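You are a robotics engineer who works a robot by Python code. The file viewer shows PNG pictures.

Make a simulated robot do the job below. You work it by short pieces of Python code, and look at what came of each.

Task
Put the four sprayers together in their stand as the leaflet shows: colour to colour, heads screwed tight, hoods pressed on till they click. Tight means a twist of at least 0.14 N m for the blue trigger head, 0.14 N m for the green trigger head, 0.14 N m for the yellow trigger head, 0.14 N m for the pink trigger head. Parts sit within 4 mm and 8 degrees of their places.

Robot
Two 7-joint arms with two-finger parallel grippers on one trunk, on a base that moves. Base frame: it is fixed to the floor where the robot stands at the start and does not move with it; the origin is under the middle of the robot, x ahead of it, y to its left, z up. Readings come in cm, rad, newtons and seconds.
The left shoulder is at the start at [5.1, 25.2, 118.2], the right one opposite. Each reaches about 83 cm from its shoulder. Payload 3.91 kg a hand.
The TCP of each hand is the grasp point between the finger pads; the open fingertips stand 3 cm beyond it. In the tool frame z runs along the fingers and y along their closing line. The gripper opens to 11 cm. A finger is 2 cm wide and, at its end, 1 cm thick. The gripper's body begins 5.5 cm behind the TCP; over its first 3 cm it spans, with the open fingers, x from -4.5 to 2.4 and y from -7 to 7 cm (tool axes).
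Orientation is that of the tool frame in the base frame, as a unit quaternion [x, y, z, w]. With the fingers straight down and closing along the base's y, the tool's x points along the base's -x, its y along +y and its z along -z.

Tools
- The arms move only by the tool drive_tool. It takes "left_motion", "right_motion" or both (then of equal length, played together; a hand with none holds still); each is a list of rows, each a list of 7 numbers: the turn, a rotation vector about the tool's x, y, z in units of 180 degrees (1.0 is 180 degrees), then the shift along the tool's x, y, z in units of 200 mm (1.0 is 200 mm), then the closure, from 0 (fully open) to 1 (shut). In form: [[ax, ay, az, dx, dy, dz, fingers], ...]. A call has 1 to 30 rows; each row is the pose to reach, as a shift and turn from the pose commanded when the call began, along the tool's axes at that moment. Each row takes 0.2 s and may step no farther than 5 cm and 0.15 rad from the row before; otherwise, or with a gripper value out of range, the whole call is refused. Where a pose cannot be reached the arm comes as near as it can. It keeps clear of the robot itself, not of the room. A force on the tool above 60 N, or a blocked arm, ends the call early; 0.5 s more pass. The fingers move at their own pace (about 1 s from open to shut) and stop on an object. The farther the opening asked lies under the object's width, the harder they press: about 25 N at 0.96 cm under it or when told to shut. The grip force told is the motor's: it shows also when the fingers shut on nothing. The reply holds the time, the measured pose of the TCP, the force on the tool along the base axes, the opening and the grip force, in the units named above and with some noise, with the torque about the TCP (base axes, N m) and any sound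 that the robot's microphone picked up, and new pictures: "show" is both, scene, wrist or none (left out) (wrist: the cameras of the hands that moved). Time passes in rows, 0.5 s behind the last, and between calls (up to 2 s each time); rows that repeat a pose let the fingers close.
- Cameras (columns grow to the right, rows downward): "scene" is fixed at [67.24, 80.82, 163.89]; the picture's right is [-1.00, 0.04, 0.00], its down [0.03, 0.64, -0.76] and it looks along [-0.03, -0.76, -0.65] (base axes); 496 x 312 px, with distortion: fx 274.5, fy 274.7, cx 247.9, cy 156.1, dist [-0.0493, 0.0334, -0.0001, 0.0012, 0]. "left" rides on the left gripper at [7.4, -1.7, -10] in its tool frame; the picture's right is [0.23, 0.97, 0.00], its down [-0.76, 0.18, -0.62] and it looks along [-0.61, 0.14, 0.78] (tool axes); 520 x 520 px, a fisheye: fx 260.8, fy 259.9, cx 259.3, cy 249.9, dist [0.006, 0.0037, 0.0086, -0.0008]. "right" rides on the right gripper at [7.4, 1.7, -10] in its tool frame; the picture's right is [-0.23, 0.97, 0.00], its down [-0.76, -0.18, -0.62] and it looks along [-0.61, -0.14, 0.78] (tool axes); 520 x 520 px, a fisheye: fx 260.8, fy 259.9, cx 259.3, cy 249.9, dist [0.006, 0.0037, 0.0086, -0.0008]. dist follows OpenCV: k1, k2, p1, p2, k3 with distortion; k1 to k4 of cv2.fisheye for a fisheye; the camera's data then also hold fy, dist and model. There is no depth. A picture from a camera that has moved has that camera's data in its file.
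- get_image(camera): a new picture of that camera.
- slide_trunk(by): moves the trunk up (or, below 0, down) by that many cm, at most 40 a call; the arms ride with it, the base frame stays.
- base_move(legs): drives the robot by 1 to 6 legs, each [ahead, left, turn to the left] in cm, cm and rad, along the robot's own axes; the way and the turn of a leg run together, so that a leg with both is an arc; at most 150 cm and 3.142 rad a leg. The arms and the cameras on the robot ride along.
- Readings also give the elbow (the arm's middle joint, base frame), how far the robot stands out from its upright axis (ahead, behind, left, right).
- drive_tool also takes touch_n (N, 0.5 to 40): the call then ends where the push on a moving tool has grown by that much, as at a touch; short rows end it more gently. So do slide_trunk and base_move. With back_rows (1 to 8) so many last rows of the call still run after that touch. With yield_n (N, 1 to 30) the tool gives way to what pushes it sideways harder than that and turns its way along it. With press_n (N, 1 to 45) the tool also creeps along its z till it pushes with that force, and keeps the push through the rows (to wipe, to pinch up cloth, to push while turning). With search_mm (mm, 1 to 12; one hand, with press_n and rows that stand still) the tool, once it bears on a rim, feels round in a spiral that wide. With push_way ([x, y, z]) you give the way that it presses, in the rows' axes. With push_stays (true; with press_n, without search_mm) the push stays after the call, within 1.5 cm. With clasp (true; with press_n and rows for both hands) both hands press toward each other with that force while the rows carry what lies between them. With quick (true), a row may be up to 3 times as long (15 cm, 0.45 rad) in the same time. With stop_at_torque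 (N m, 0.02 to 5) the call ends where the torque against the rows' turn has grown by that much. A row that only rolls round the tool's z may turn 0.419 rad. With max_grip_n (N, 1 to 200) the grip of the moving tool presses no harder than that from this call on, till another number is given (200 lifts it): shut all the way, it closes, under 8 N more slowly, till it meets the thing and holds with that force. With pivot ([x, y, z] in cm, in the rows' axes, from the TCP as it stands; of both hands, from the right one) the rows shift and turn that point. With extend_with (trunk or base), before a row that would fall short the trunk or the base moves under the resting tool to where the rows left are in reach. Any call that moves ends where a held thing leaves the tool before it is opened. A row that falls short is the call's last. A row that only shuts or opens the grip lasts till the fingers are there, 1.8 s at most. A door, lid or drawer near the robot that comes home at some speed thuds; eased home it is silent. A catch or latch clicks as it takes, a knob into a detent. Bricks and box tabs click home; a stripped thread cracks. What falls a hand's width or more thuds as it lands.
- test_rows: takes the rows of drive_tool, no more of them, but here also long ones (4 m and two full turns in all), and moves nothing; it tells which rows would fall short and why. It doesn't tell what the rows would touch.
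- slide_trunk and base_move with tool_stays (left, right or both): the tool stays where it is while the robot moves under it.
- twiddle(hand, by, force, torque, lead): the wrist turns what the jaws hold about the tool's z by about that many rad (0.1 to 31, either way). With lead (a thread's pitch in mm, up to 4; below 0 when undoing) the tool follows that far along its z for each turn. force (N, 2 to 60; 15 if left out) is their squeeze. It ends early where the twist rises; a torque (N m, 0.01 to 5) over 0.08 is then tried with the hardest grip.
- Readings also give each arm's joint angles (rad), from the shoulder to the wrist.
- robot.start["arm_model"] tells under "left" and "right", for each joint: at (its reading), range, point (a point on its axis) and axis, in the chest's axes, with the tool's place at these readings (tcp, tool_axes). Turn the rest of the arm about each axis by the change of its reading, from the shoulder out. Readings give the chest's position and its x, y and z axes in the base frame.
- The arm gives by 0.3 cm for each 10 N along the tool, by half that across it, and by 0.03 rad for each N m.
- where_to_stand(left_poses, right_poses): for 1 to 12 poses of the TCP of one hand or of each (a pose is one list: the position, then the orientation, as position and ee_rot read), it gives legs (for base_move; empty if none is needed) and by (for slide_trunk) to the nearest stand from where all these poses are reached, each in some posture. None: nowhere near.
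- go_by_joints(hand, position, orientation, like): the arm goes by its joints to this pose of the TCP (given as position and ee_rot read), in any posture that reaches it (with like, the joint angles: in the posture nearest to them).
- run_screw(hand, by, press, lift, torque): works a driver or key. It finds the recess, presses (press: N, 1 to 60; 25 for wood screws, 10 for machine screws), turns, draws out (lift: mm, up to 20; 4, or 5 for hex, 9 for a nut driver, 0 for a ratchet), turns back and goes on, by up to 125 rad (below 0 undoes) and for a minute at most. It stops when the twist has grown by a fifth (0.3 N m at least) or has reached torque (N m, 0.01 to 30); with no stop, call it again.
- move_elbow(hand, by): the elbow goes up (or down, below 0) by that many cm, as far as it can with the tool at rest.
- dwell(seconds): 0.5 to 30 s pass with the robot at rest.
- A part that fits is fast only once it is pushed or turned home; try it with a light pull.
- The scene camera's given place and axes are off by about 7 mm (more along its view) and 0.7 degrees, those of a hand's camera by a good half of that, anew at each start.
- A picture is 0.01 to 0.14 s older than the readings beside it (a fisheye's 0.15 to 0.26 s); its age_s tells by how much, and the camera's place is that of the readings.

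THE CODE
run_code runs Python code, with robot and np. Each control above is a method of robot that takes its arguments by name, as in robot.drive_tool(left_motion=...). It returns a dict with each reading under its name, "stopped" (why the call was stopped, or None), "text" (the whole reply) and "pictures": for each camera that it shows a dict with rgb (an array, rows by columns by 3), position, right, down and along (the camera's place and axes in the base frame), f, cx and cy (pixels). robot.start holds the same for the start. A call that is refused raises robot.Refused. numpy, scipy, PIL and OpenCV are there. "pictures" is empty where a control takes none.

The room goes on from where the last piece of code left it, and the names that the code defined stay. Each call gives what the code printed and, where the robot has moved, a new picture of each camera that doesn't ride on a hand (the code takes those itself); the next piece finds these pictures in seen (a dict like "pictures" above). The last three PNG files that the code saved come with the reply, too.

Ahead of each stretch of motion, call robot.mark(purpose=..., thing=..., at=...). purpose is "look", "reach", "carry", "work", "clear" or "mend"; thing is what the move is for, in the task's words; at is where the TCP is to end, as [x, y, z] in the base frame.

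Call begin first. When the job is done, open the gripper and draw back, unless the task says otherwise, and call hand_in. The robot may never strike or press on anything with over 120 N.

Request:
begin()

```text
The code runs in /workdir/runs/start0.
time: 0.0
left_position: [43.0, 4.62, 114.5]
left_ee_rot: [-0.001, 1.0, 0.0, 0.0]
left_wrist_force: [-0.9, 0.6, -0.2]
left_wrist_torque: [0.0, 0.03, -0.01]
left_width: 11.01
left_grip_force: 0.0
left_joint angles: [2.098, 0.328, -1.278, 1.745, 1.772, -1.876, 1.47]
left_elbow: [37.08, 33.32, 123.85]
right_position: [21.86, -20.41, 128.91]
right_ee_rot: [0.0, 1.0, 0.0, 0.001]
right_wrist_force: [0.3, -0.8, 0.0]
right_wrist_torque: [-0.01, -0.02, 0.0]
right_width: 11.0
right_grip_force: 0.1
right_joint angles: [2.484, 0.778, -0.951, 2.204, -0.581, 2.009, -1.346]
right_elbow: [26.13, -46.59, 132.26]
trunk travel left (down, up): [-44.1, 7.4]
robot x, y, heading: [0.19, -0.01, -0.001]
stands out: [47.8, 28.0, 39.8, 54.5]
chest position: [3.21, -0.02, 118.83]
chest axes: [[0.9272, 0.0, -0.3746], [0.0, 1.0, 0.0], [0.3746, 0.0, 0.9272]]
at 0 s; pictures: scene
```

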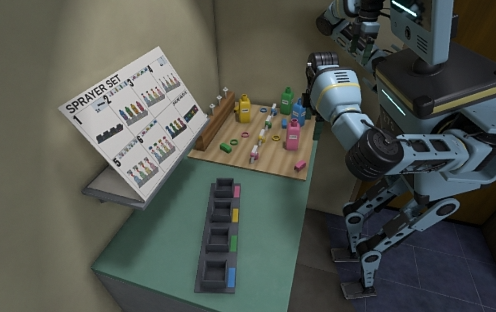

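```python
from PIL import Image
import cv2, json
print(robot.start.keys())
print(robot.start['text'])
print(robot.start['arm_model'])
ims={}
for c in ['scene','left','right']:
    r=robot.get_image(camera=c)
    p=r['pictures'][c]
    ims[c]=p
    print(c,{k:v for k,v in p.items() if k!='rgb'})
Image.fromarray(ims['scene']['rgb']).resize((496*3,312*3),Image.LANCZOS).save('scene.png')
Image.fromarray(ims['left']['rgb']).resize((1040,1040),Image.LANCZOS).save('left.png')
Image.fromarray(ims['right']['rgb']).resize((1040,1040),Image.LANCZOS).save('right.png')
```

```text
dict_keys(['stopped', 'text', 'time', 'left_position', 'left_ee_rot', 'left_wrist_force', 'left_wrist_torque', 'left_width', 'left_grip_force', 'left_joint angles', 'left_elbow', 'right_position', 'right_ee_rot', 'right_wrist_force', 'right_wrist_torque', 'right_width', 'right_grip_force', 'right_joint angles', 'right_elbow', 'trunk travel left (down, up)', 'robot x, y, heading', 'stands out', 'chest position', 'chest axes', 'pictures', 'arm_model'])
time: 0.0
left_position: [43.0, 4.62, 114.5]
left_ee_rot: [-0.001, 1.0, 0.0, 0.0]
left_wrist_force: [-0.9, 0.6, -0.2]
left_wrist_torque: [0.0, 0.03, -0.01]
left_width: 11.01
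left_grip_force: 0.0
left_joint angles: [2.098, 0.328, -1.278, 1.745, 1.772, -1.876, 1.47]
left_elbow: [37.08, 33.32, 123.85]
right_position: [21.86, -20.41, 128.91]
right_ee_rot: [0.0, 1.0, 0.0, 0.001]
right_wrist_force: [0.3, -0.8, 0.0]
right_wrist_torque: [-0.01, -0.02, 0.0]
right_width: 11.0
right_grip_force: 0.1
right_joint angles: [2.484, 0.778, -0.951, 2.204, -0.581, 2.009, -1.346]
right_elbow: [26.13, -46.59, 132.26]
trunk travel left (down, up): [-44.1, 7.4]
robot x, y, heading: [0.19, -0.01, -0.001]
stands out: [47.8, 28.0, 39.8, 54.5]
chest position: [3.21, -0.02, 118.83]
chest axes: [[0.9272, 0.0, -0.3746], [0.0, 1.0, 0.0], [0.3746, 0.0, 0.9272]]
{'left': {'at': [2.09754, 0.32865, -1.27758, 1.7455, 1.77168, -1.87675, 1.46957], 'range': [[-1.15192, 2.96706], [-0.40143, 2.56563], [-2.56563, 2.56563], [0.03491, 2.51327], [-2.86234, 2.86234], [-2.00713, 2.00713], [-3.00197, 3.00197]], 'point': [[2.0, 18.2, 0.0], [2.0, 25.2, 0.0], [10.17, 28.42, 4.75], [29.59, 33.22, 17.05], [31.86, 24.38, 21.78], [31.39, 4.57, 28.38], [33.45, 4.57, 23.29]], 'axis': [[0.0, -1.0, 0.0], [-0.5027, 0.0, 0.8644], [-0.8182, -0.3227, -0.4758], [0.5619, -0.2736, -0.7807], [0.0223, 0.9484, -0.3163], [-0.9224, -0.1025, -0.3724], [-0.3744, 0.0004, 0.9272]], 'slides': [False, False, False, False, False, False, False], 'tcp': [38.5, 4.56, 10.77], 'tool_axes': [[-0.9272, -0.0014, -0.3744], [-0.0012, 1.0, -0.0009], [0.3744, -0.0004, -0.9272]]}, 'right': {'at': [2.4836, 0.77911, -0.95051, 2.20365, -0.58172, 2.00957, -1.34635], 'range': [[-1.15192, 2.96706], [-0.40143, 2.56563], [-2.56563, 2.56563], [0.03491, 2.51327], [-2.86234, 2.86234], [-2.00713, 2.00713], [-3.00197, 3.00197]], 'point': [[2.0, -18.2, 0.0], [2.0, -25.2, 0.0], [6.34, -32.22, 5.62], [16.15, -46.85, 21.16], [13.6, -38.85, 27.08],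 [6.37, -20.41, 33.74], [8.44, -20.41, 28.64]], 'axis': [[0.0, -1.0, 0.0], [0.7912, 0.0, -0.6116], [0.4351, -0.7027, 0.5629], [-0.8936, -0.4136, 0.1745], [-0.3462, 0.8824, 0.3185], [-0.9036, -0.2224, -0.3661], [0.3755, 0.0003, -0.9268]], 'slides': [False, False, False, False, False, False, False], 'tcp': [13.51, -20.41, 16.13], 'tool_axes': [[-0.9268, 0.0002, -0.3755], [0.0001, 1.0, 0.0004], [0.3755, 0.0003, -0.9268]]}}
scene {'position': array([ 67.24,  80.82, 163.89]), 'right': array([-0.999 ,  0.0442,  0.    ]), 'down': array([ 0.0285,  0.6446, -0.764 ]), 'along': array([-0.0338, -0.7632, -0.6453]), 'f': 274.5, 'cx': 247.9, 'cy': 156.1, 'fy': 274.7, 'dist': array([-0.0493,  0.0334, -0.0001,  0.0012,  0.    ]), 'model': 'radial', 'age_s': 0.089}
left {'position': array([ 35.71,   2.83, 124.54]), 'right': array([-0.2276,  0.9737, -0.001 ]), 'down': array([0.7611, 0.1785, 0.6235]), 'along': array([ 0.6073,  0.1411, -0.7818]), 'f': 260.8, 'cx': 259.3, 'cy': 249.9, 'fy': 259.9, 'dist': array([ 0.006 ,  0.0037,  0.0086, -0.0008]), 'model': 'fisheye', 'age_s': 0.2}
right {'position': array([ 14.55, -18.73, 138.65]), 'right': array([0.2278, 0.9737, 0.0017]), 'down': array([ 0.7598, -0.1789,  0.6251]), 'along': array([ 0.609 , -0.1411, -0.7805]), 'f': 260.8, 'cx': 259.3, 'cy': 249.9, 'fy': 259.9, 'dist': array([ 0.006 ,  0.0037,  0.0086, -0.0008]), 'model': 'fisheye', 'age_s': 0.217}
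at 0 s; pictures: scene.png, left.png, right.png
```

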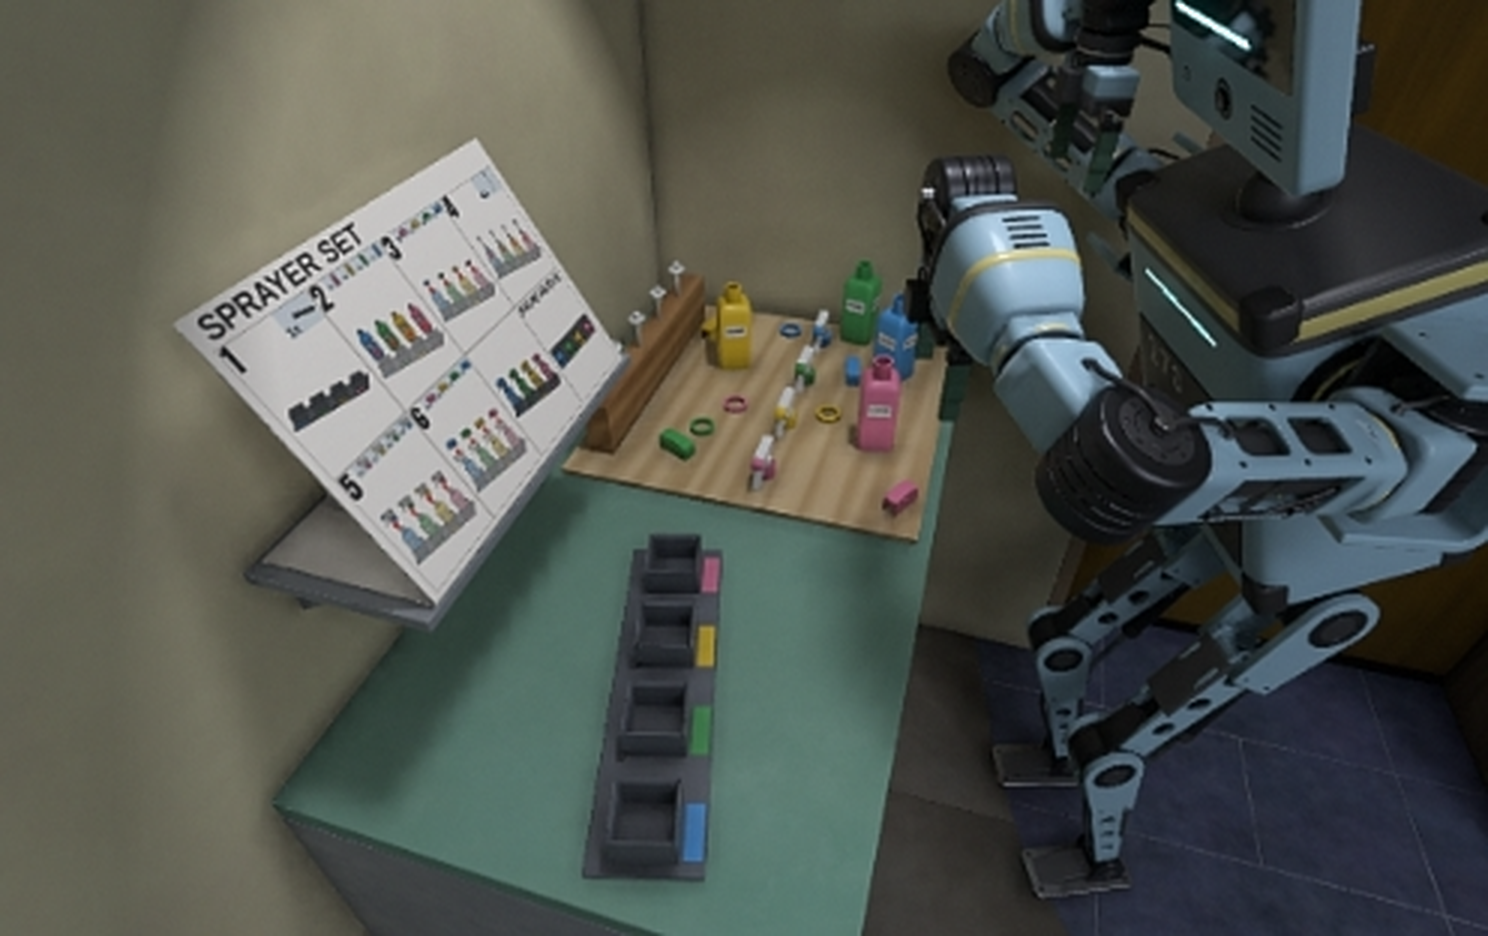

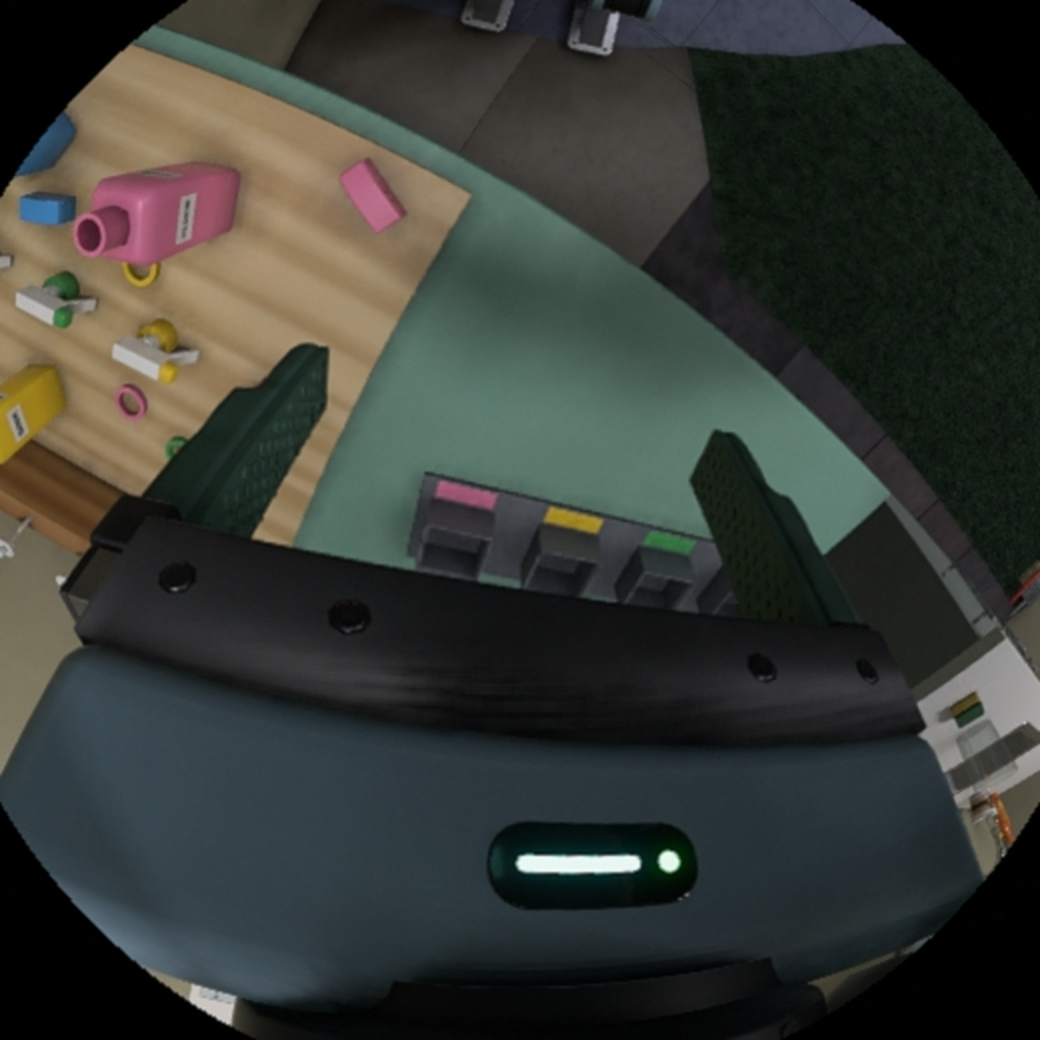

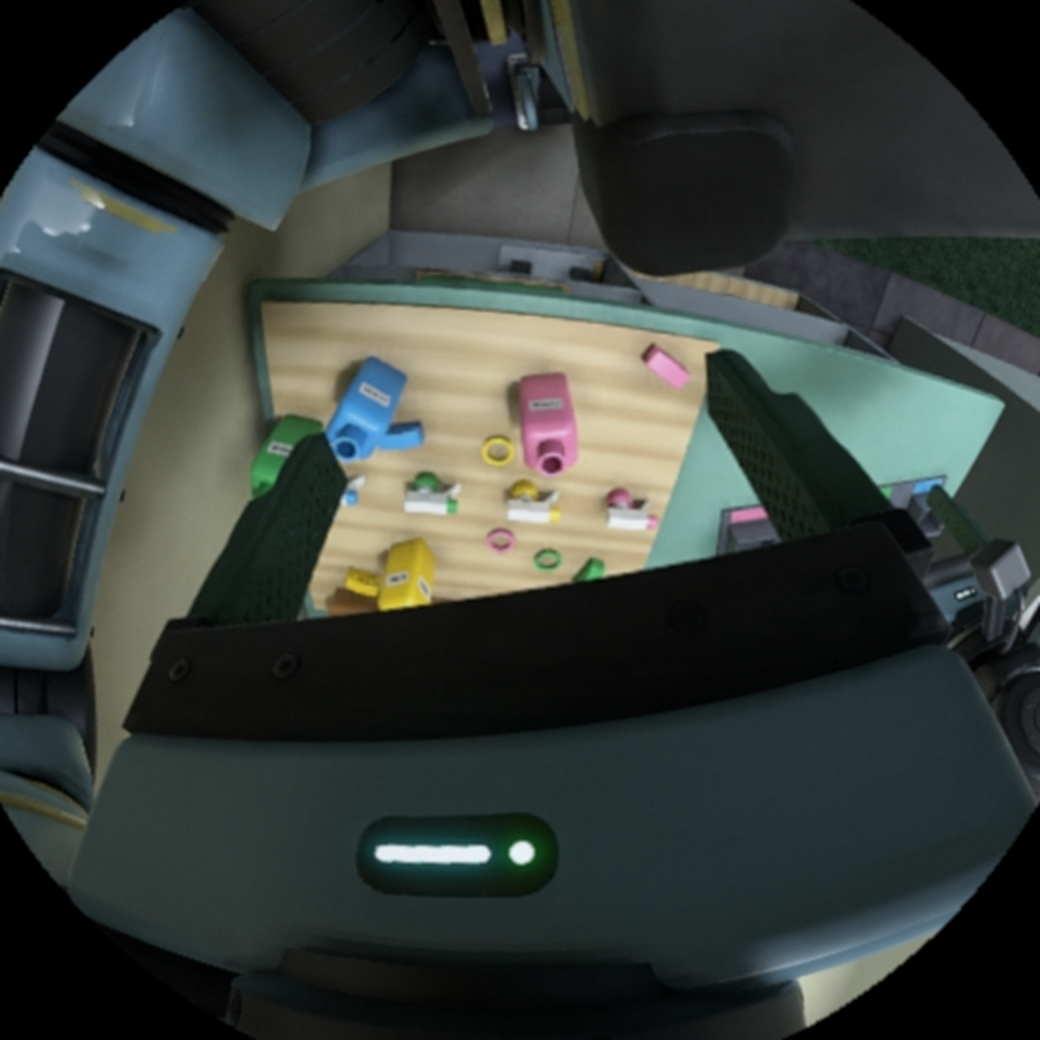

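```python
def avg(cam,n=8):
    ps=[robot.get_image(camera=cam)['pictures'][cam] for i in range(n)]
    p=dict(ps[-1]); p['rgb']=np.mean([q['rgb'].astype(float) for q in ps],0)
    return p
S0=avg('scene',12)
def crop(p,x0,y0,x1,y1,s,name,grid=False):
    a=np.clip(p['rgb'],0,255).astype(np.uint8)[y0:y1,x0:x1]
    im=Image.fromarray(a).resize((int((x1-x0)*s),int((y1-y0)*s)),Image.BICUBIC)
    im.save(name); return im
crop(S0,50,35,220,215,7,'a.png')
crop(S0,180,75,330,190,9,'b.png')
src=np.float32([[58,108],[159,46],[209,119],[145,201]])
W,H=1400,1000
M=cv2.getPerspectiveTransform(src,np.float32([[0,0],[W,0],[W,H],[0,H]]))
w=cv2.warpPerspective(S0['rgb'].astype(np.float32),M,(W,H),flags=cv2.INTER_CUBIC)
Image.fromarray(np.clip(w*1.2,0,255).astype(np.uint8)).save('c.png')
```

```text
at 0 s; pictures: a.png, b.png, c.png
```

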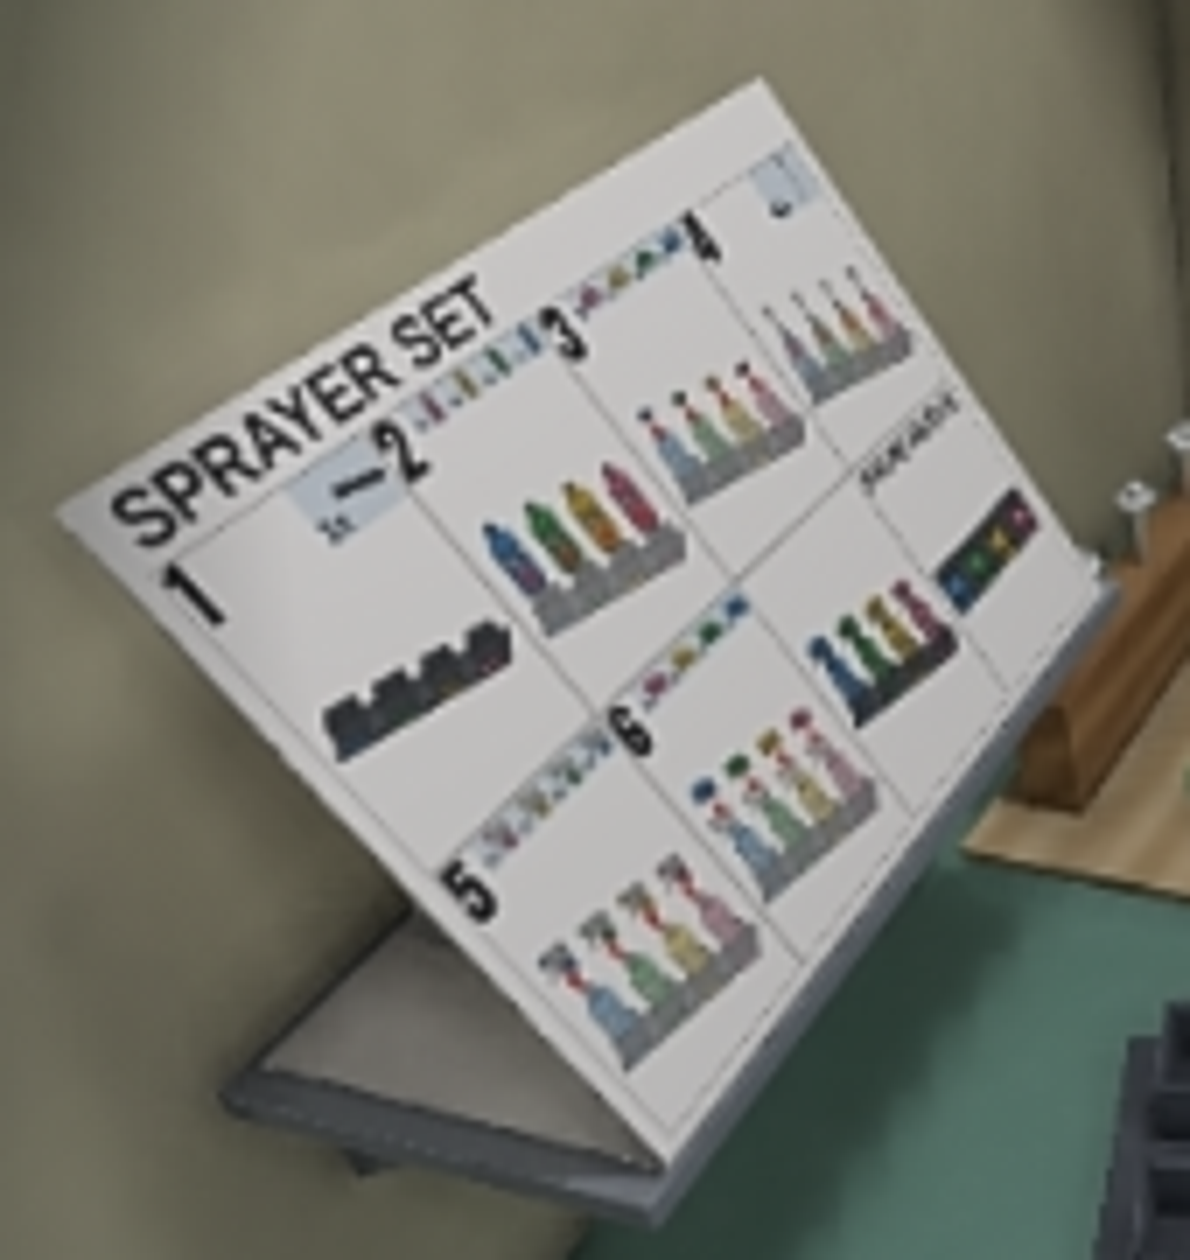

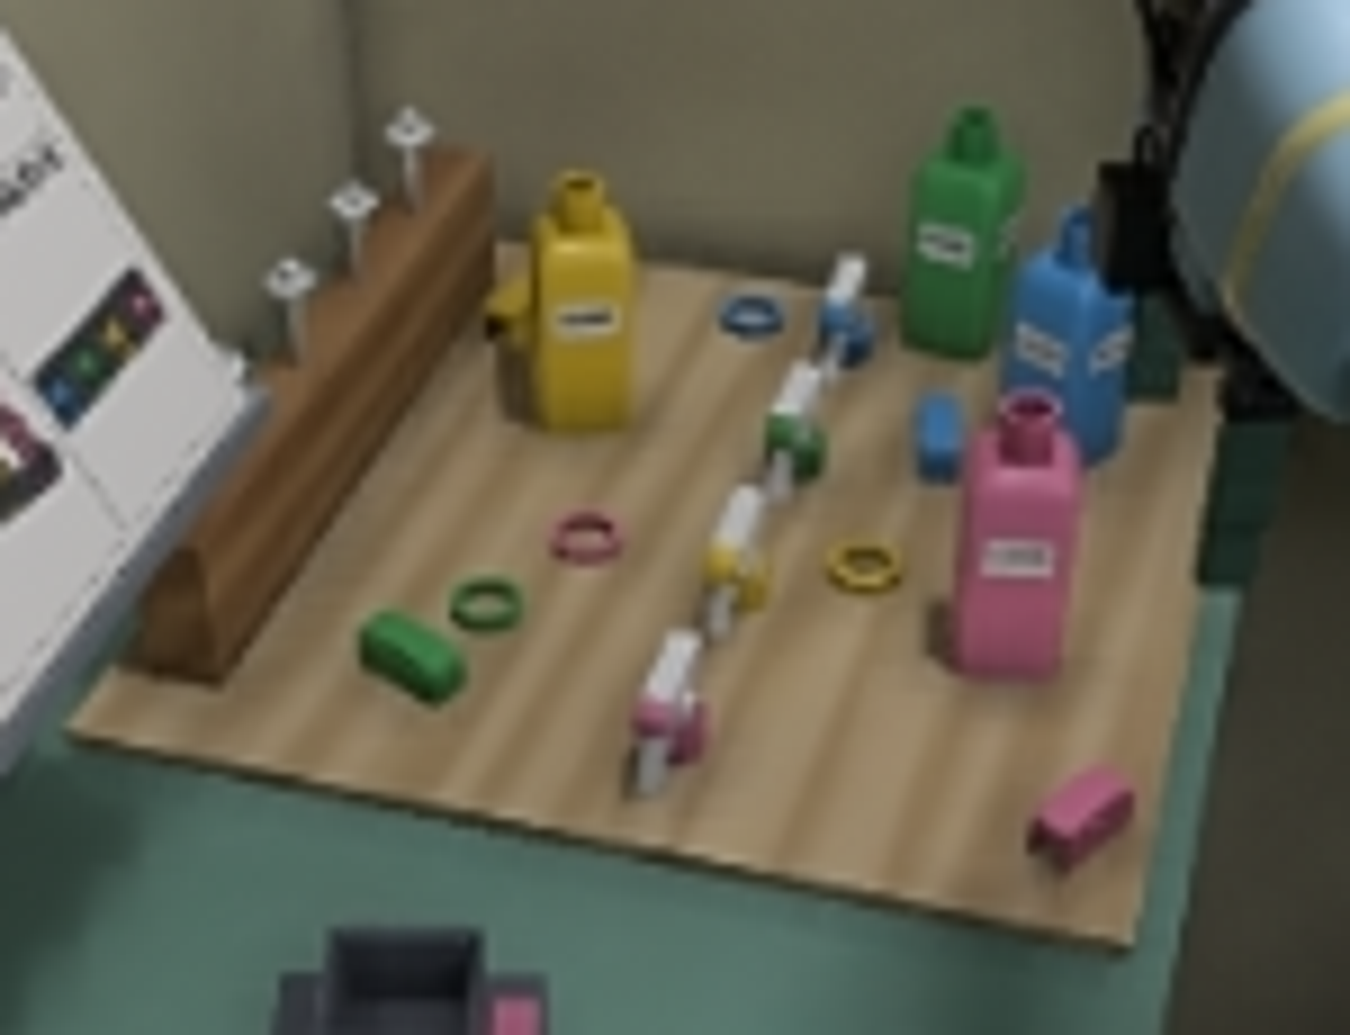

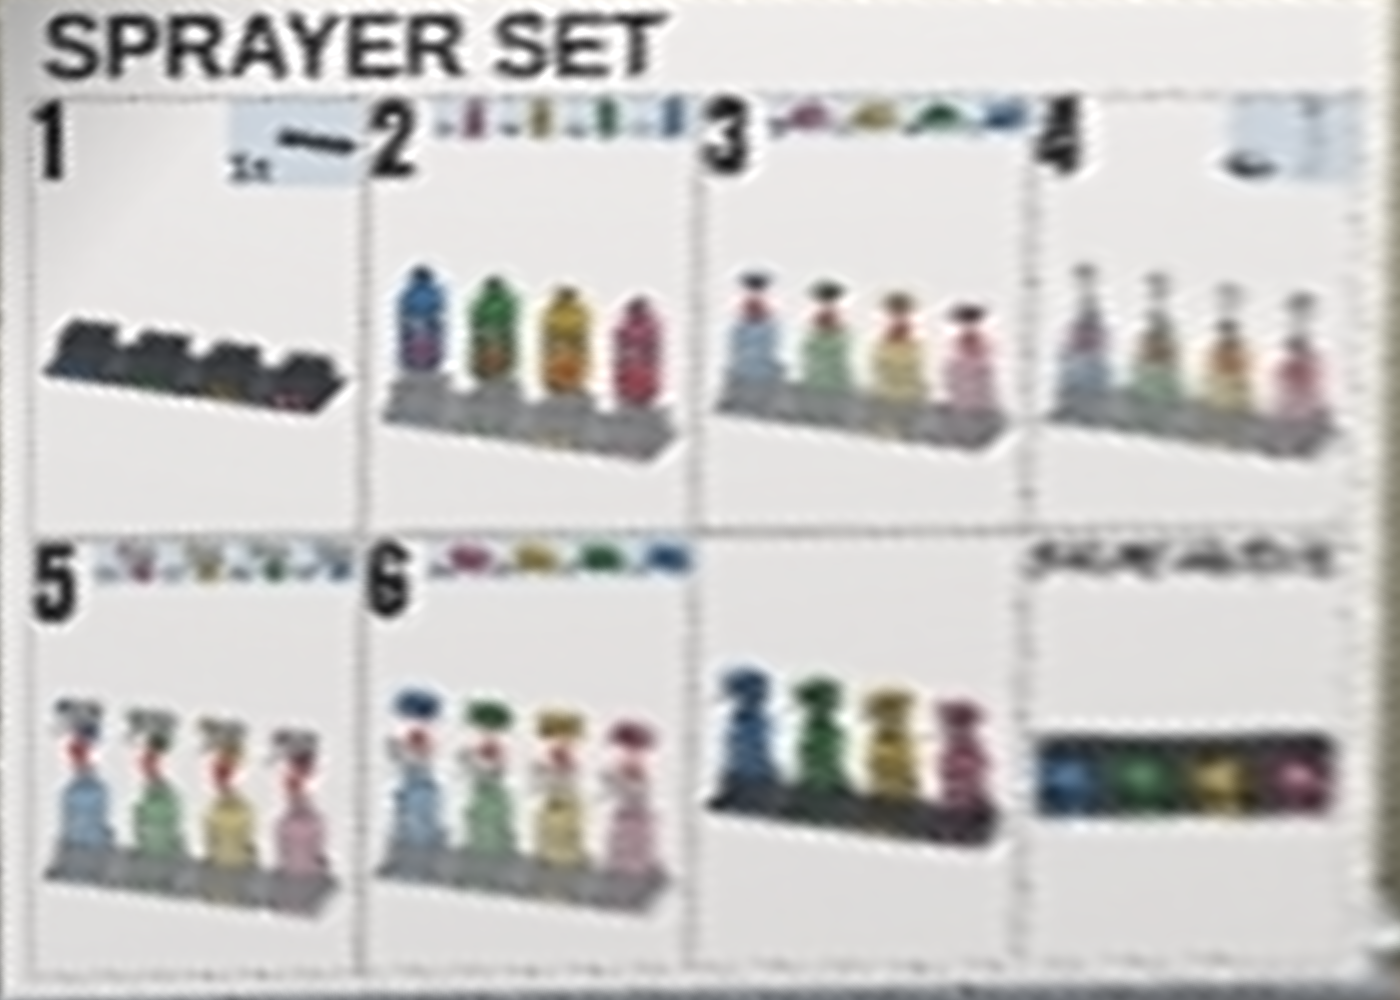

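```python
from scipy.spatial.transform import Rotation as Rot
from scipy.optimize import least_squares
from PIL import ImageDraw
def camR(p): return np.stack([p['right'],p['down'],p['along']],1)
def Kof(p): return np.array([[p['f'],0,p['cx']],[0,p['fy'],p['cy']],[0,0,1.]])
def ray(p,u,v):
    pts=np.array([[[u,v]]],float)
    if p['model']=='fisheye':
        x=(u-p['cx'])/p['f']; y=(v-p['cy'])/p['fy']; rd=np.hypot(x,y); th=rd; k=p['dist']
        for i in range(20): th=rd/(1+k[0]*th**2+k[1]*th**4+k[2]*th**6+k[3]*th**8)
        d=np.array([np.sin(th)*x/max(rd,1e-9),np.sin(th)*y/max(rd,1e-9),np.cos(th)])
    else:
        n=cv2.undistortPoints(pts,Kof(p),np.array(p['dist'],float))[0,0]; d=np.array([n[0],n[1],1.])
    d=camR(p)@d
    return d/np.linalg.norm(d)
def proj(p,X):
    X=np.atleast_2d(np.array(X,float)); c=(X-p['position'])@camR(p)
    if p['model']=='fisheye':
        r=np.hypot(c[:,0],c[:,1]); th=np.arctan2(r,c[:,2]); k=p['dist']
        rd=th*(1+k[0]*th**2+k[1]*th**4+k[2]*th**6+k[3]*th**8)
        return np.stack([p['f']*rd*c[:,0]/np.maximum(r,1e-9)+p['cx'],p['fy']*rd*c[:,1]/np.maximum(r,1e-9)+p['cy']],1)
    x=c[:,0]/c[:,2]; y=c[:,1]/c[:,2]; k1,k2,p1,p2,k3=p['dist']; r2=x*x+y*y; g=1+k1*r2+k2*r2**2+k3*r2**3
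    return np.stack([p['f']*(x*g+2*p1*x*y+p2*(r2+2*x*x))+p['cx'],p['fy']*(y*g+p1*(r2+2*y*y)+2*p2*x*y)+p['cy']],1)
def onz(p,u,v,z):
    d=ray(p,u,v); return p['position']+d*(z-p['position'][2])/d[2]
def tri(*obs):
    A=np.zeros((3,3)); b=np.zeros(3)
    for p,u,v in obs:
        d=ray(p,u,v); M=np.eye(3)-np.outer(d,d); A+=M; b+=M@p['position']
    X=np.linalg.solve(A,b)
    return X.round(2),[round(float(np.linalg.norm(np.cross(X-p['position'],ray(p,u,v)))),2) for p,u,v in obs]
def zoom(p,x0,y0,x1,y1,s,name,step=10,gain=1.0,pts=None):
    a=np.clip(p['rgb']*gain,0,255).astype(np.uint8)[y0:y1,x0:x1]
    im=Image.fromarray(a).resize((int((x1-x0)*s),int((y1-y0)*s)),Image.BICUBIC)
    d=ImageDraw.Draw(im)
    for x in range((x0//step+1)*step,x1,step):
        X=(x-x0+.5)*s; d.line([X,0,X,8],fill=(255,255,0)); d.text((X+2,8),str(x),fill=(255,255,0))
    for y in range((y0//step+1)*step,y1,step):
        Y=(y-y0+.5)*s; d.line([0,Y,8,Y],fill=(255,255,0)); d.text((10,Y-5),str(y),fill=(255,255,0))
    if pts is not None:
        for u,v in pts:
            X=(u-x0+.5)*s;Y=(v-y0+.5)*s; d.ellipse([X-1.5,Y-1.5,X+1.5,Y+1.5],fill=(255,0,0))
    im.save(name); return im
L0=avg('left',8); R0=avg('right',8)
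zoom(L0,0,60,210,270,6,'a.png'); zoom(R0,115,135,375,320,5,'b.png'); zoom(L0,190,220,380,320,7,'c.png',gain=1.6)
```

```text
at 0 s; pictures: a.png, b.png, c.png
```

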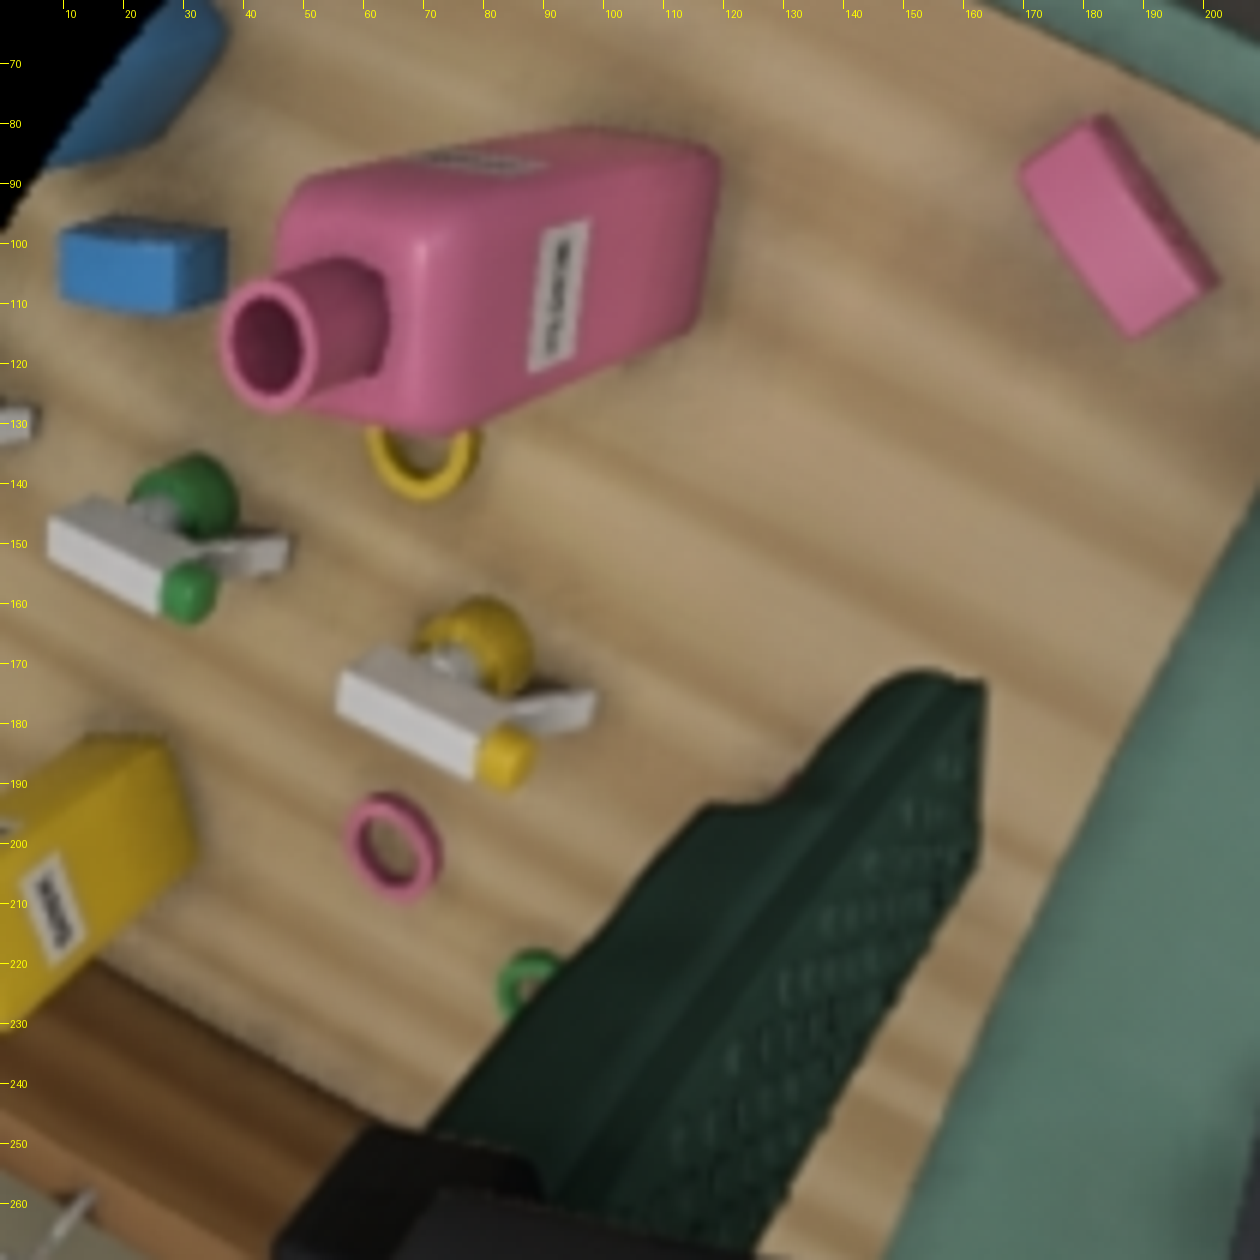

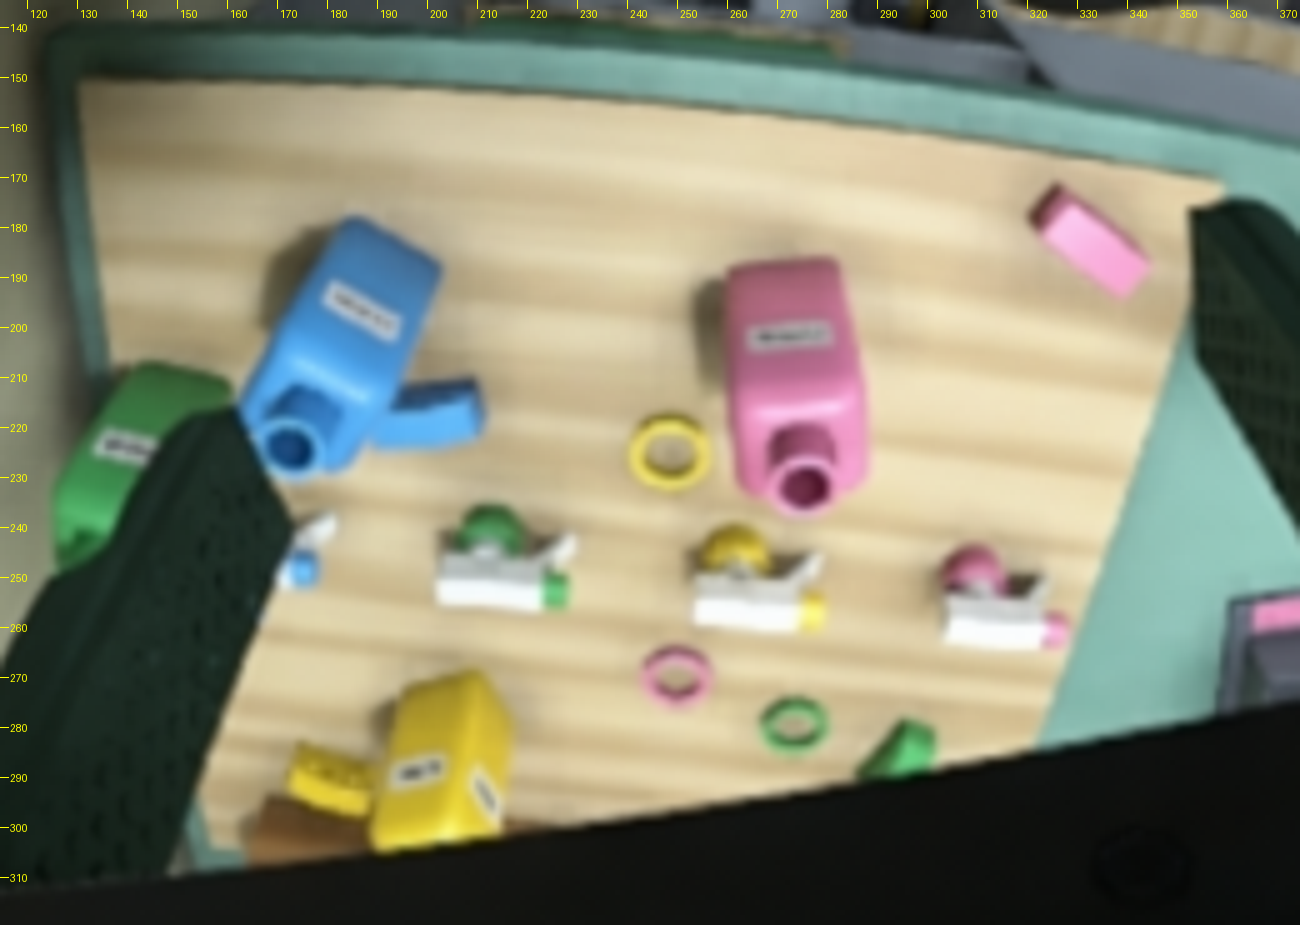

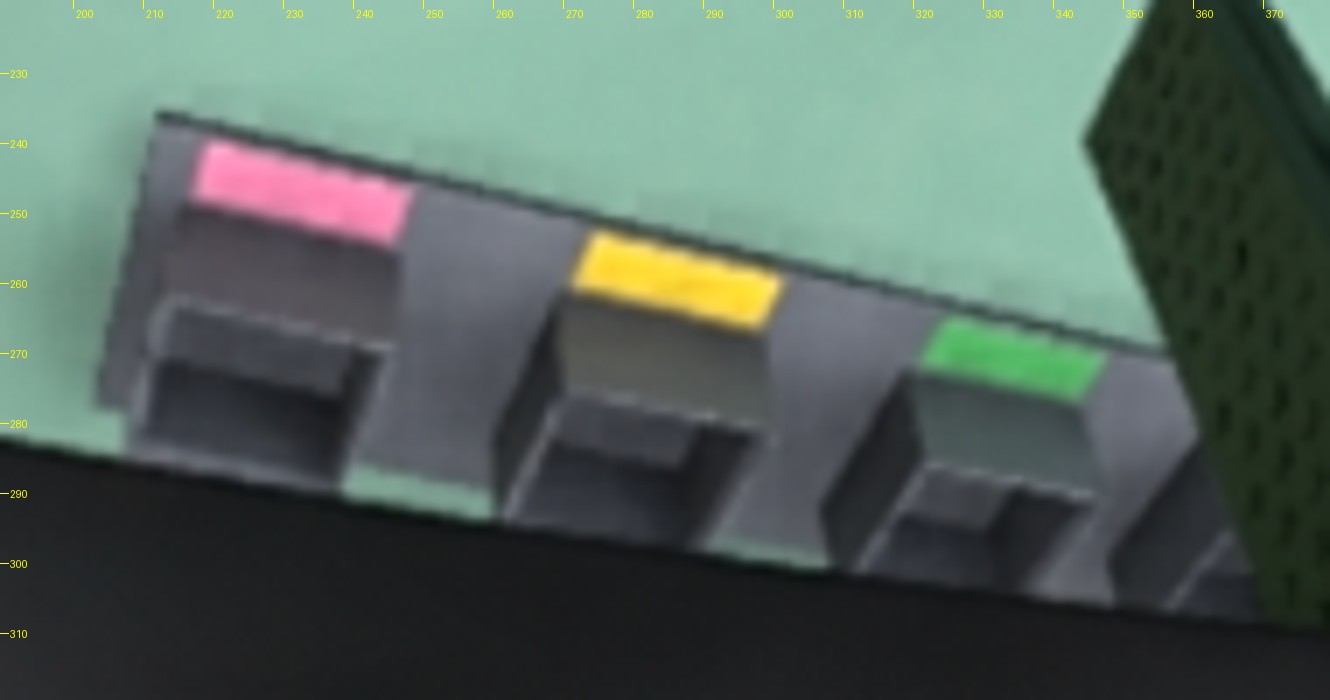

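```python
def sb(x,y): return (S0,180+x/9-.5,75+y/9-.5)
def la(x,y): return (L0,0+x/6-.5,60+y/6-.5)
def rb(x,y): return (R0,115+x/5-.5,135+y/5-.5)
def lc(x,y): return (L0,190+x/7-.5,220+y/7-.5)
print('pink mouth',tri(sb(1030,410),la(268,345),rb(804,486)))
print('blue mouth',tri(sb(1083,215),rb(290,449)))
print('pink ring',tri(sb(587,537),la(393,846),rb(677,677)))
print('yel ring',tri(sb(864,565),la(423,443),rb(670,452)))
print('green ring',tri(sb(487,603),la(538,993),rb(795,725)))
print('board corner',tri(sb(1133,943),(L0,235.5,97),rb(1226,182)))
print('yel nozzle',tri(sb(727,563),la(507,760),rb(812,612)))
print('green nozzle',tri(sb(785,428),la(188,593),rb(556,592)))
print('pink nozzle',tri(sb(652,718),rb(1054,630)))
print('pink hood',tri(sb(1083,800),la(1110,232),rb(1085,252)))
print('pink tag',tri((S0,236.5,191),lc(303,192)))
print('yel tag',tri((S0,235,215),lc(678,280)))
print('green tag',tri((S0,233.3,243),lc(1012,360)))
zoom(S0,180,165,260,305,9,'a.png',gain=1.6)
zoom(S0,170,75,270,170,12,'b.png',gain=1.4)
```

```text
pink mouth (array([ 42.43, -21.99,  97.73]), [0.48, 0.19, 0.35])
blue mouth (array([ 36.1 , -40.7 ,  97.99]), [0.2, 0.2])
pink ring (array([ 64.13, -32.92,  83.01]), [0.6, 0.2, 0.42])
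yel ring (array([ 48.99, -29.36,  83.07]), [0.59, 0.24, 0.35])
green ring (array([ 69.69, -27.17,  82.92]), [0.58, 0.34, 0.4])
board corner (array([3.999e+01, 7.000e-02, 8.232e+01]), [0.56, 0.07, 0.49])
yel nozzle (array([ 57.18, -23.81,  87.61]), [0.64, 0.2, 0.44])
green nozzle (array([ 52.8 , -36.18,  87.75]), [0.52, 0.12, 0.42])
pink nozzle (array([ 61.7 , -11.5 ,  87.26]), [0.46, 0.46])
pink hood (array([41.23, -7.51, 84.55]), [0.59, 0.2, 0.71])
pink tag (array([68.76,  5.17, 82.08]), [0.39, 0.39])
yel tag (array([69.55, 16.99, 81.95]), [0.46, 0.46])
green tag (array([70.3 , 28.79, 82.04]), [0.5, 0.5])
at 0 s; pictures: a.png, b.png
```

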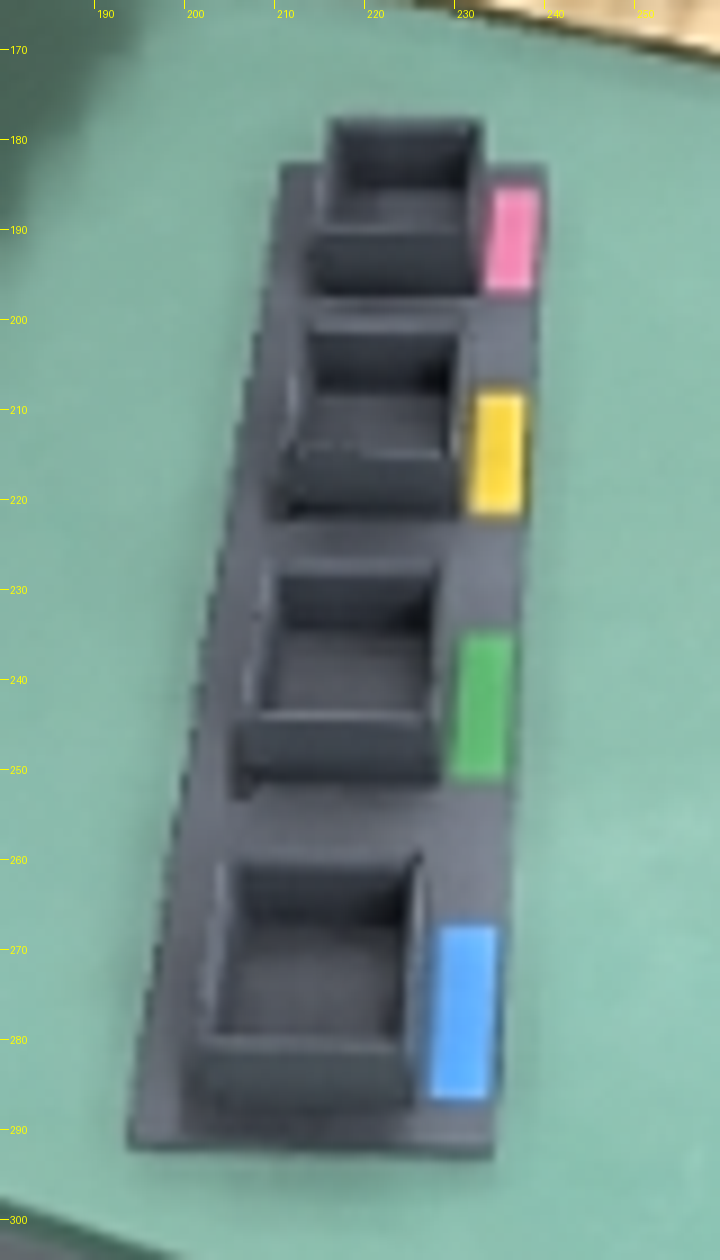

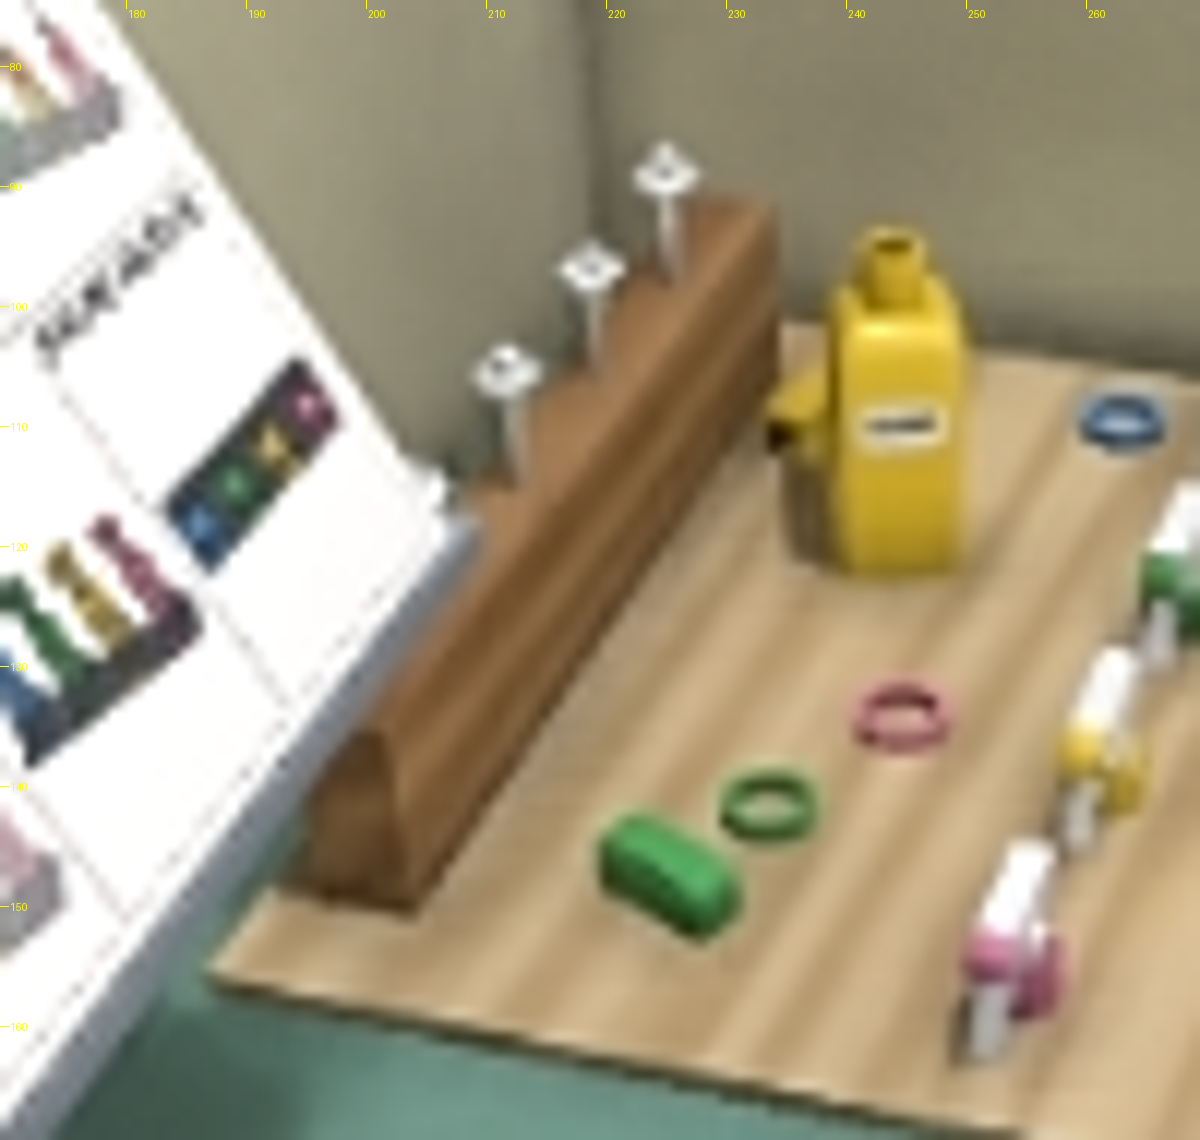

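```python
def ortho(p,x0,x1,y0,y1,z,s,name=None,gain=1.0,step=5,pts=None):
    # picture: up = +x, left = +y
    H=int((x1-x0)*s);W=int((y1-y0)*s)
    xs=x1-(np.arange(H)+.5)/s; ys=y1-(np.arange(W)+.5)/s
    X,Y=np.meshgrid(xs,ys,indexing='ij')
    uv=proj(p,np.stack([X.ravel(),Y.ravel(),np.full(X.size,z)],1)).astype(np.float32)
    o=cv2.remap(p['rgb'].astype(np.float32),uv[:,0].reshape(H,W),uv[:,1].reshape(H,W),cv2.INTER_CUBIC)
    im=Image.fromarray(np.clip(o*gain,0,255).astype(np.uint8)); d=ImageDraw.Draw(im)
    for x in np.arange(np.ceil(x0/step)*step,x1,step):
        v=(x1-x)*s; d.line([0,v,10,v],fill=(255,255,0)); d.text((12,v-5),'%g'%x,fill=(255,255,0))
        for y in np.arange(np.ceil(y0/step)*step,y1,step):
            u=(y1-y)*s; d.point([u,v],fill=(255,255,255)); d.point([u+1,v],fill=(0,0,0))
    for y in np.arange(np.ceil(y0/step)*step,y1,step):
        u=(y1-y)*s; d.line([u,0,u,10],fill=(255,255,0)); d.text((u+2,12),'%g'%y,fill=(255,255,0))
    if pts is not None:
        for q in pts:
            u=(y1-q[1])*s; v=(x1-q[0])*s; d.ellipse([u-1.5,v-1.5,u+1.5,v+1.5],fill=(255,0,0))
    if name: im.save(name)
    return im
ortho(S0,5,125,-85,65,82.3,9,'a.png',gain=1.3,step=10)
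ortho(R0,5,100,-85,30,82.3,11,'b.png',step=10)
ortho(L0,25,100,-60,60,82.3,11,'c.png',step=10,gain=1.3)
```

```text
at 0 s; pictures: a.png, b.png, c.png
```

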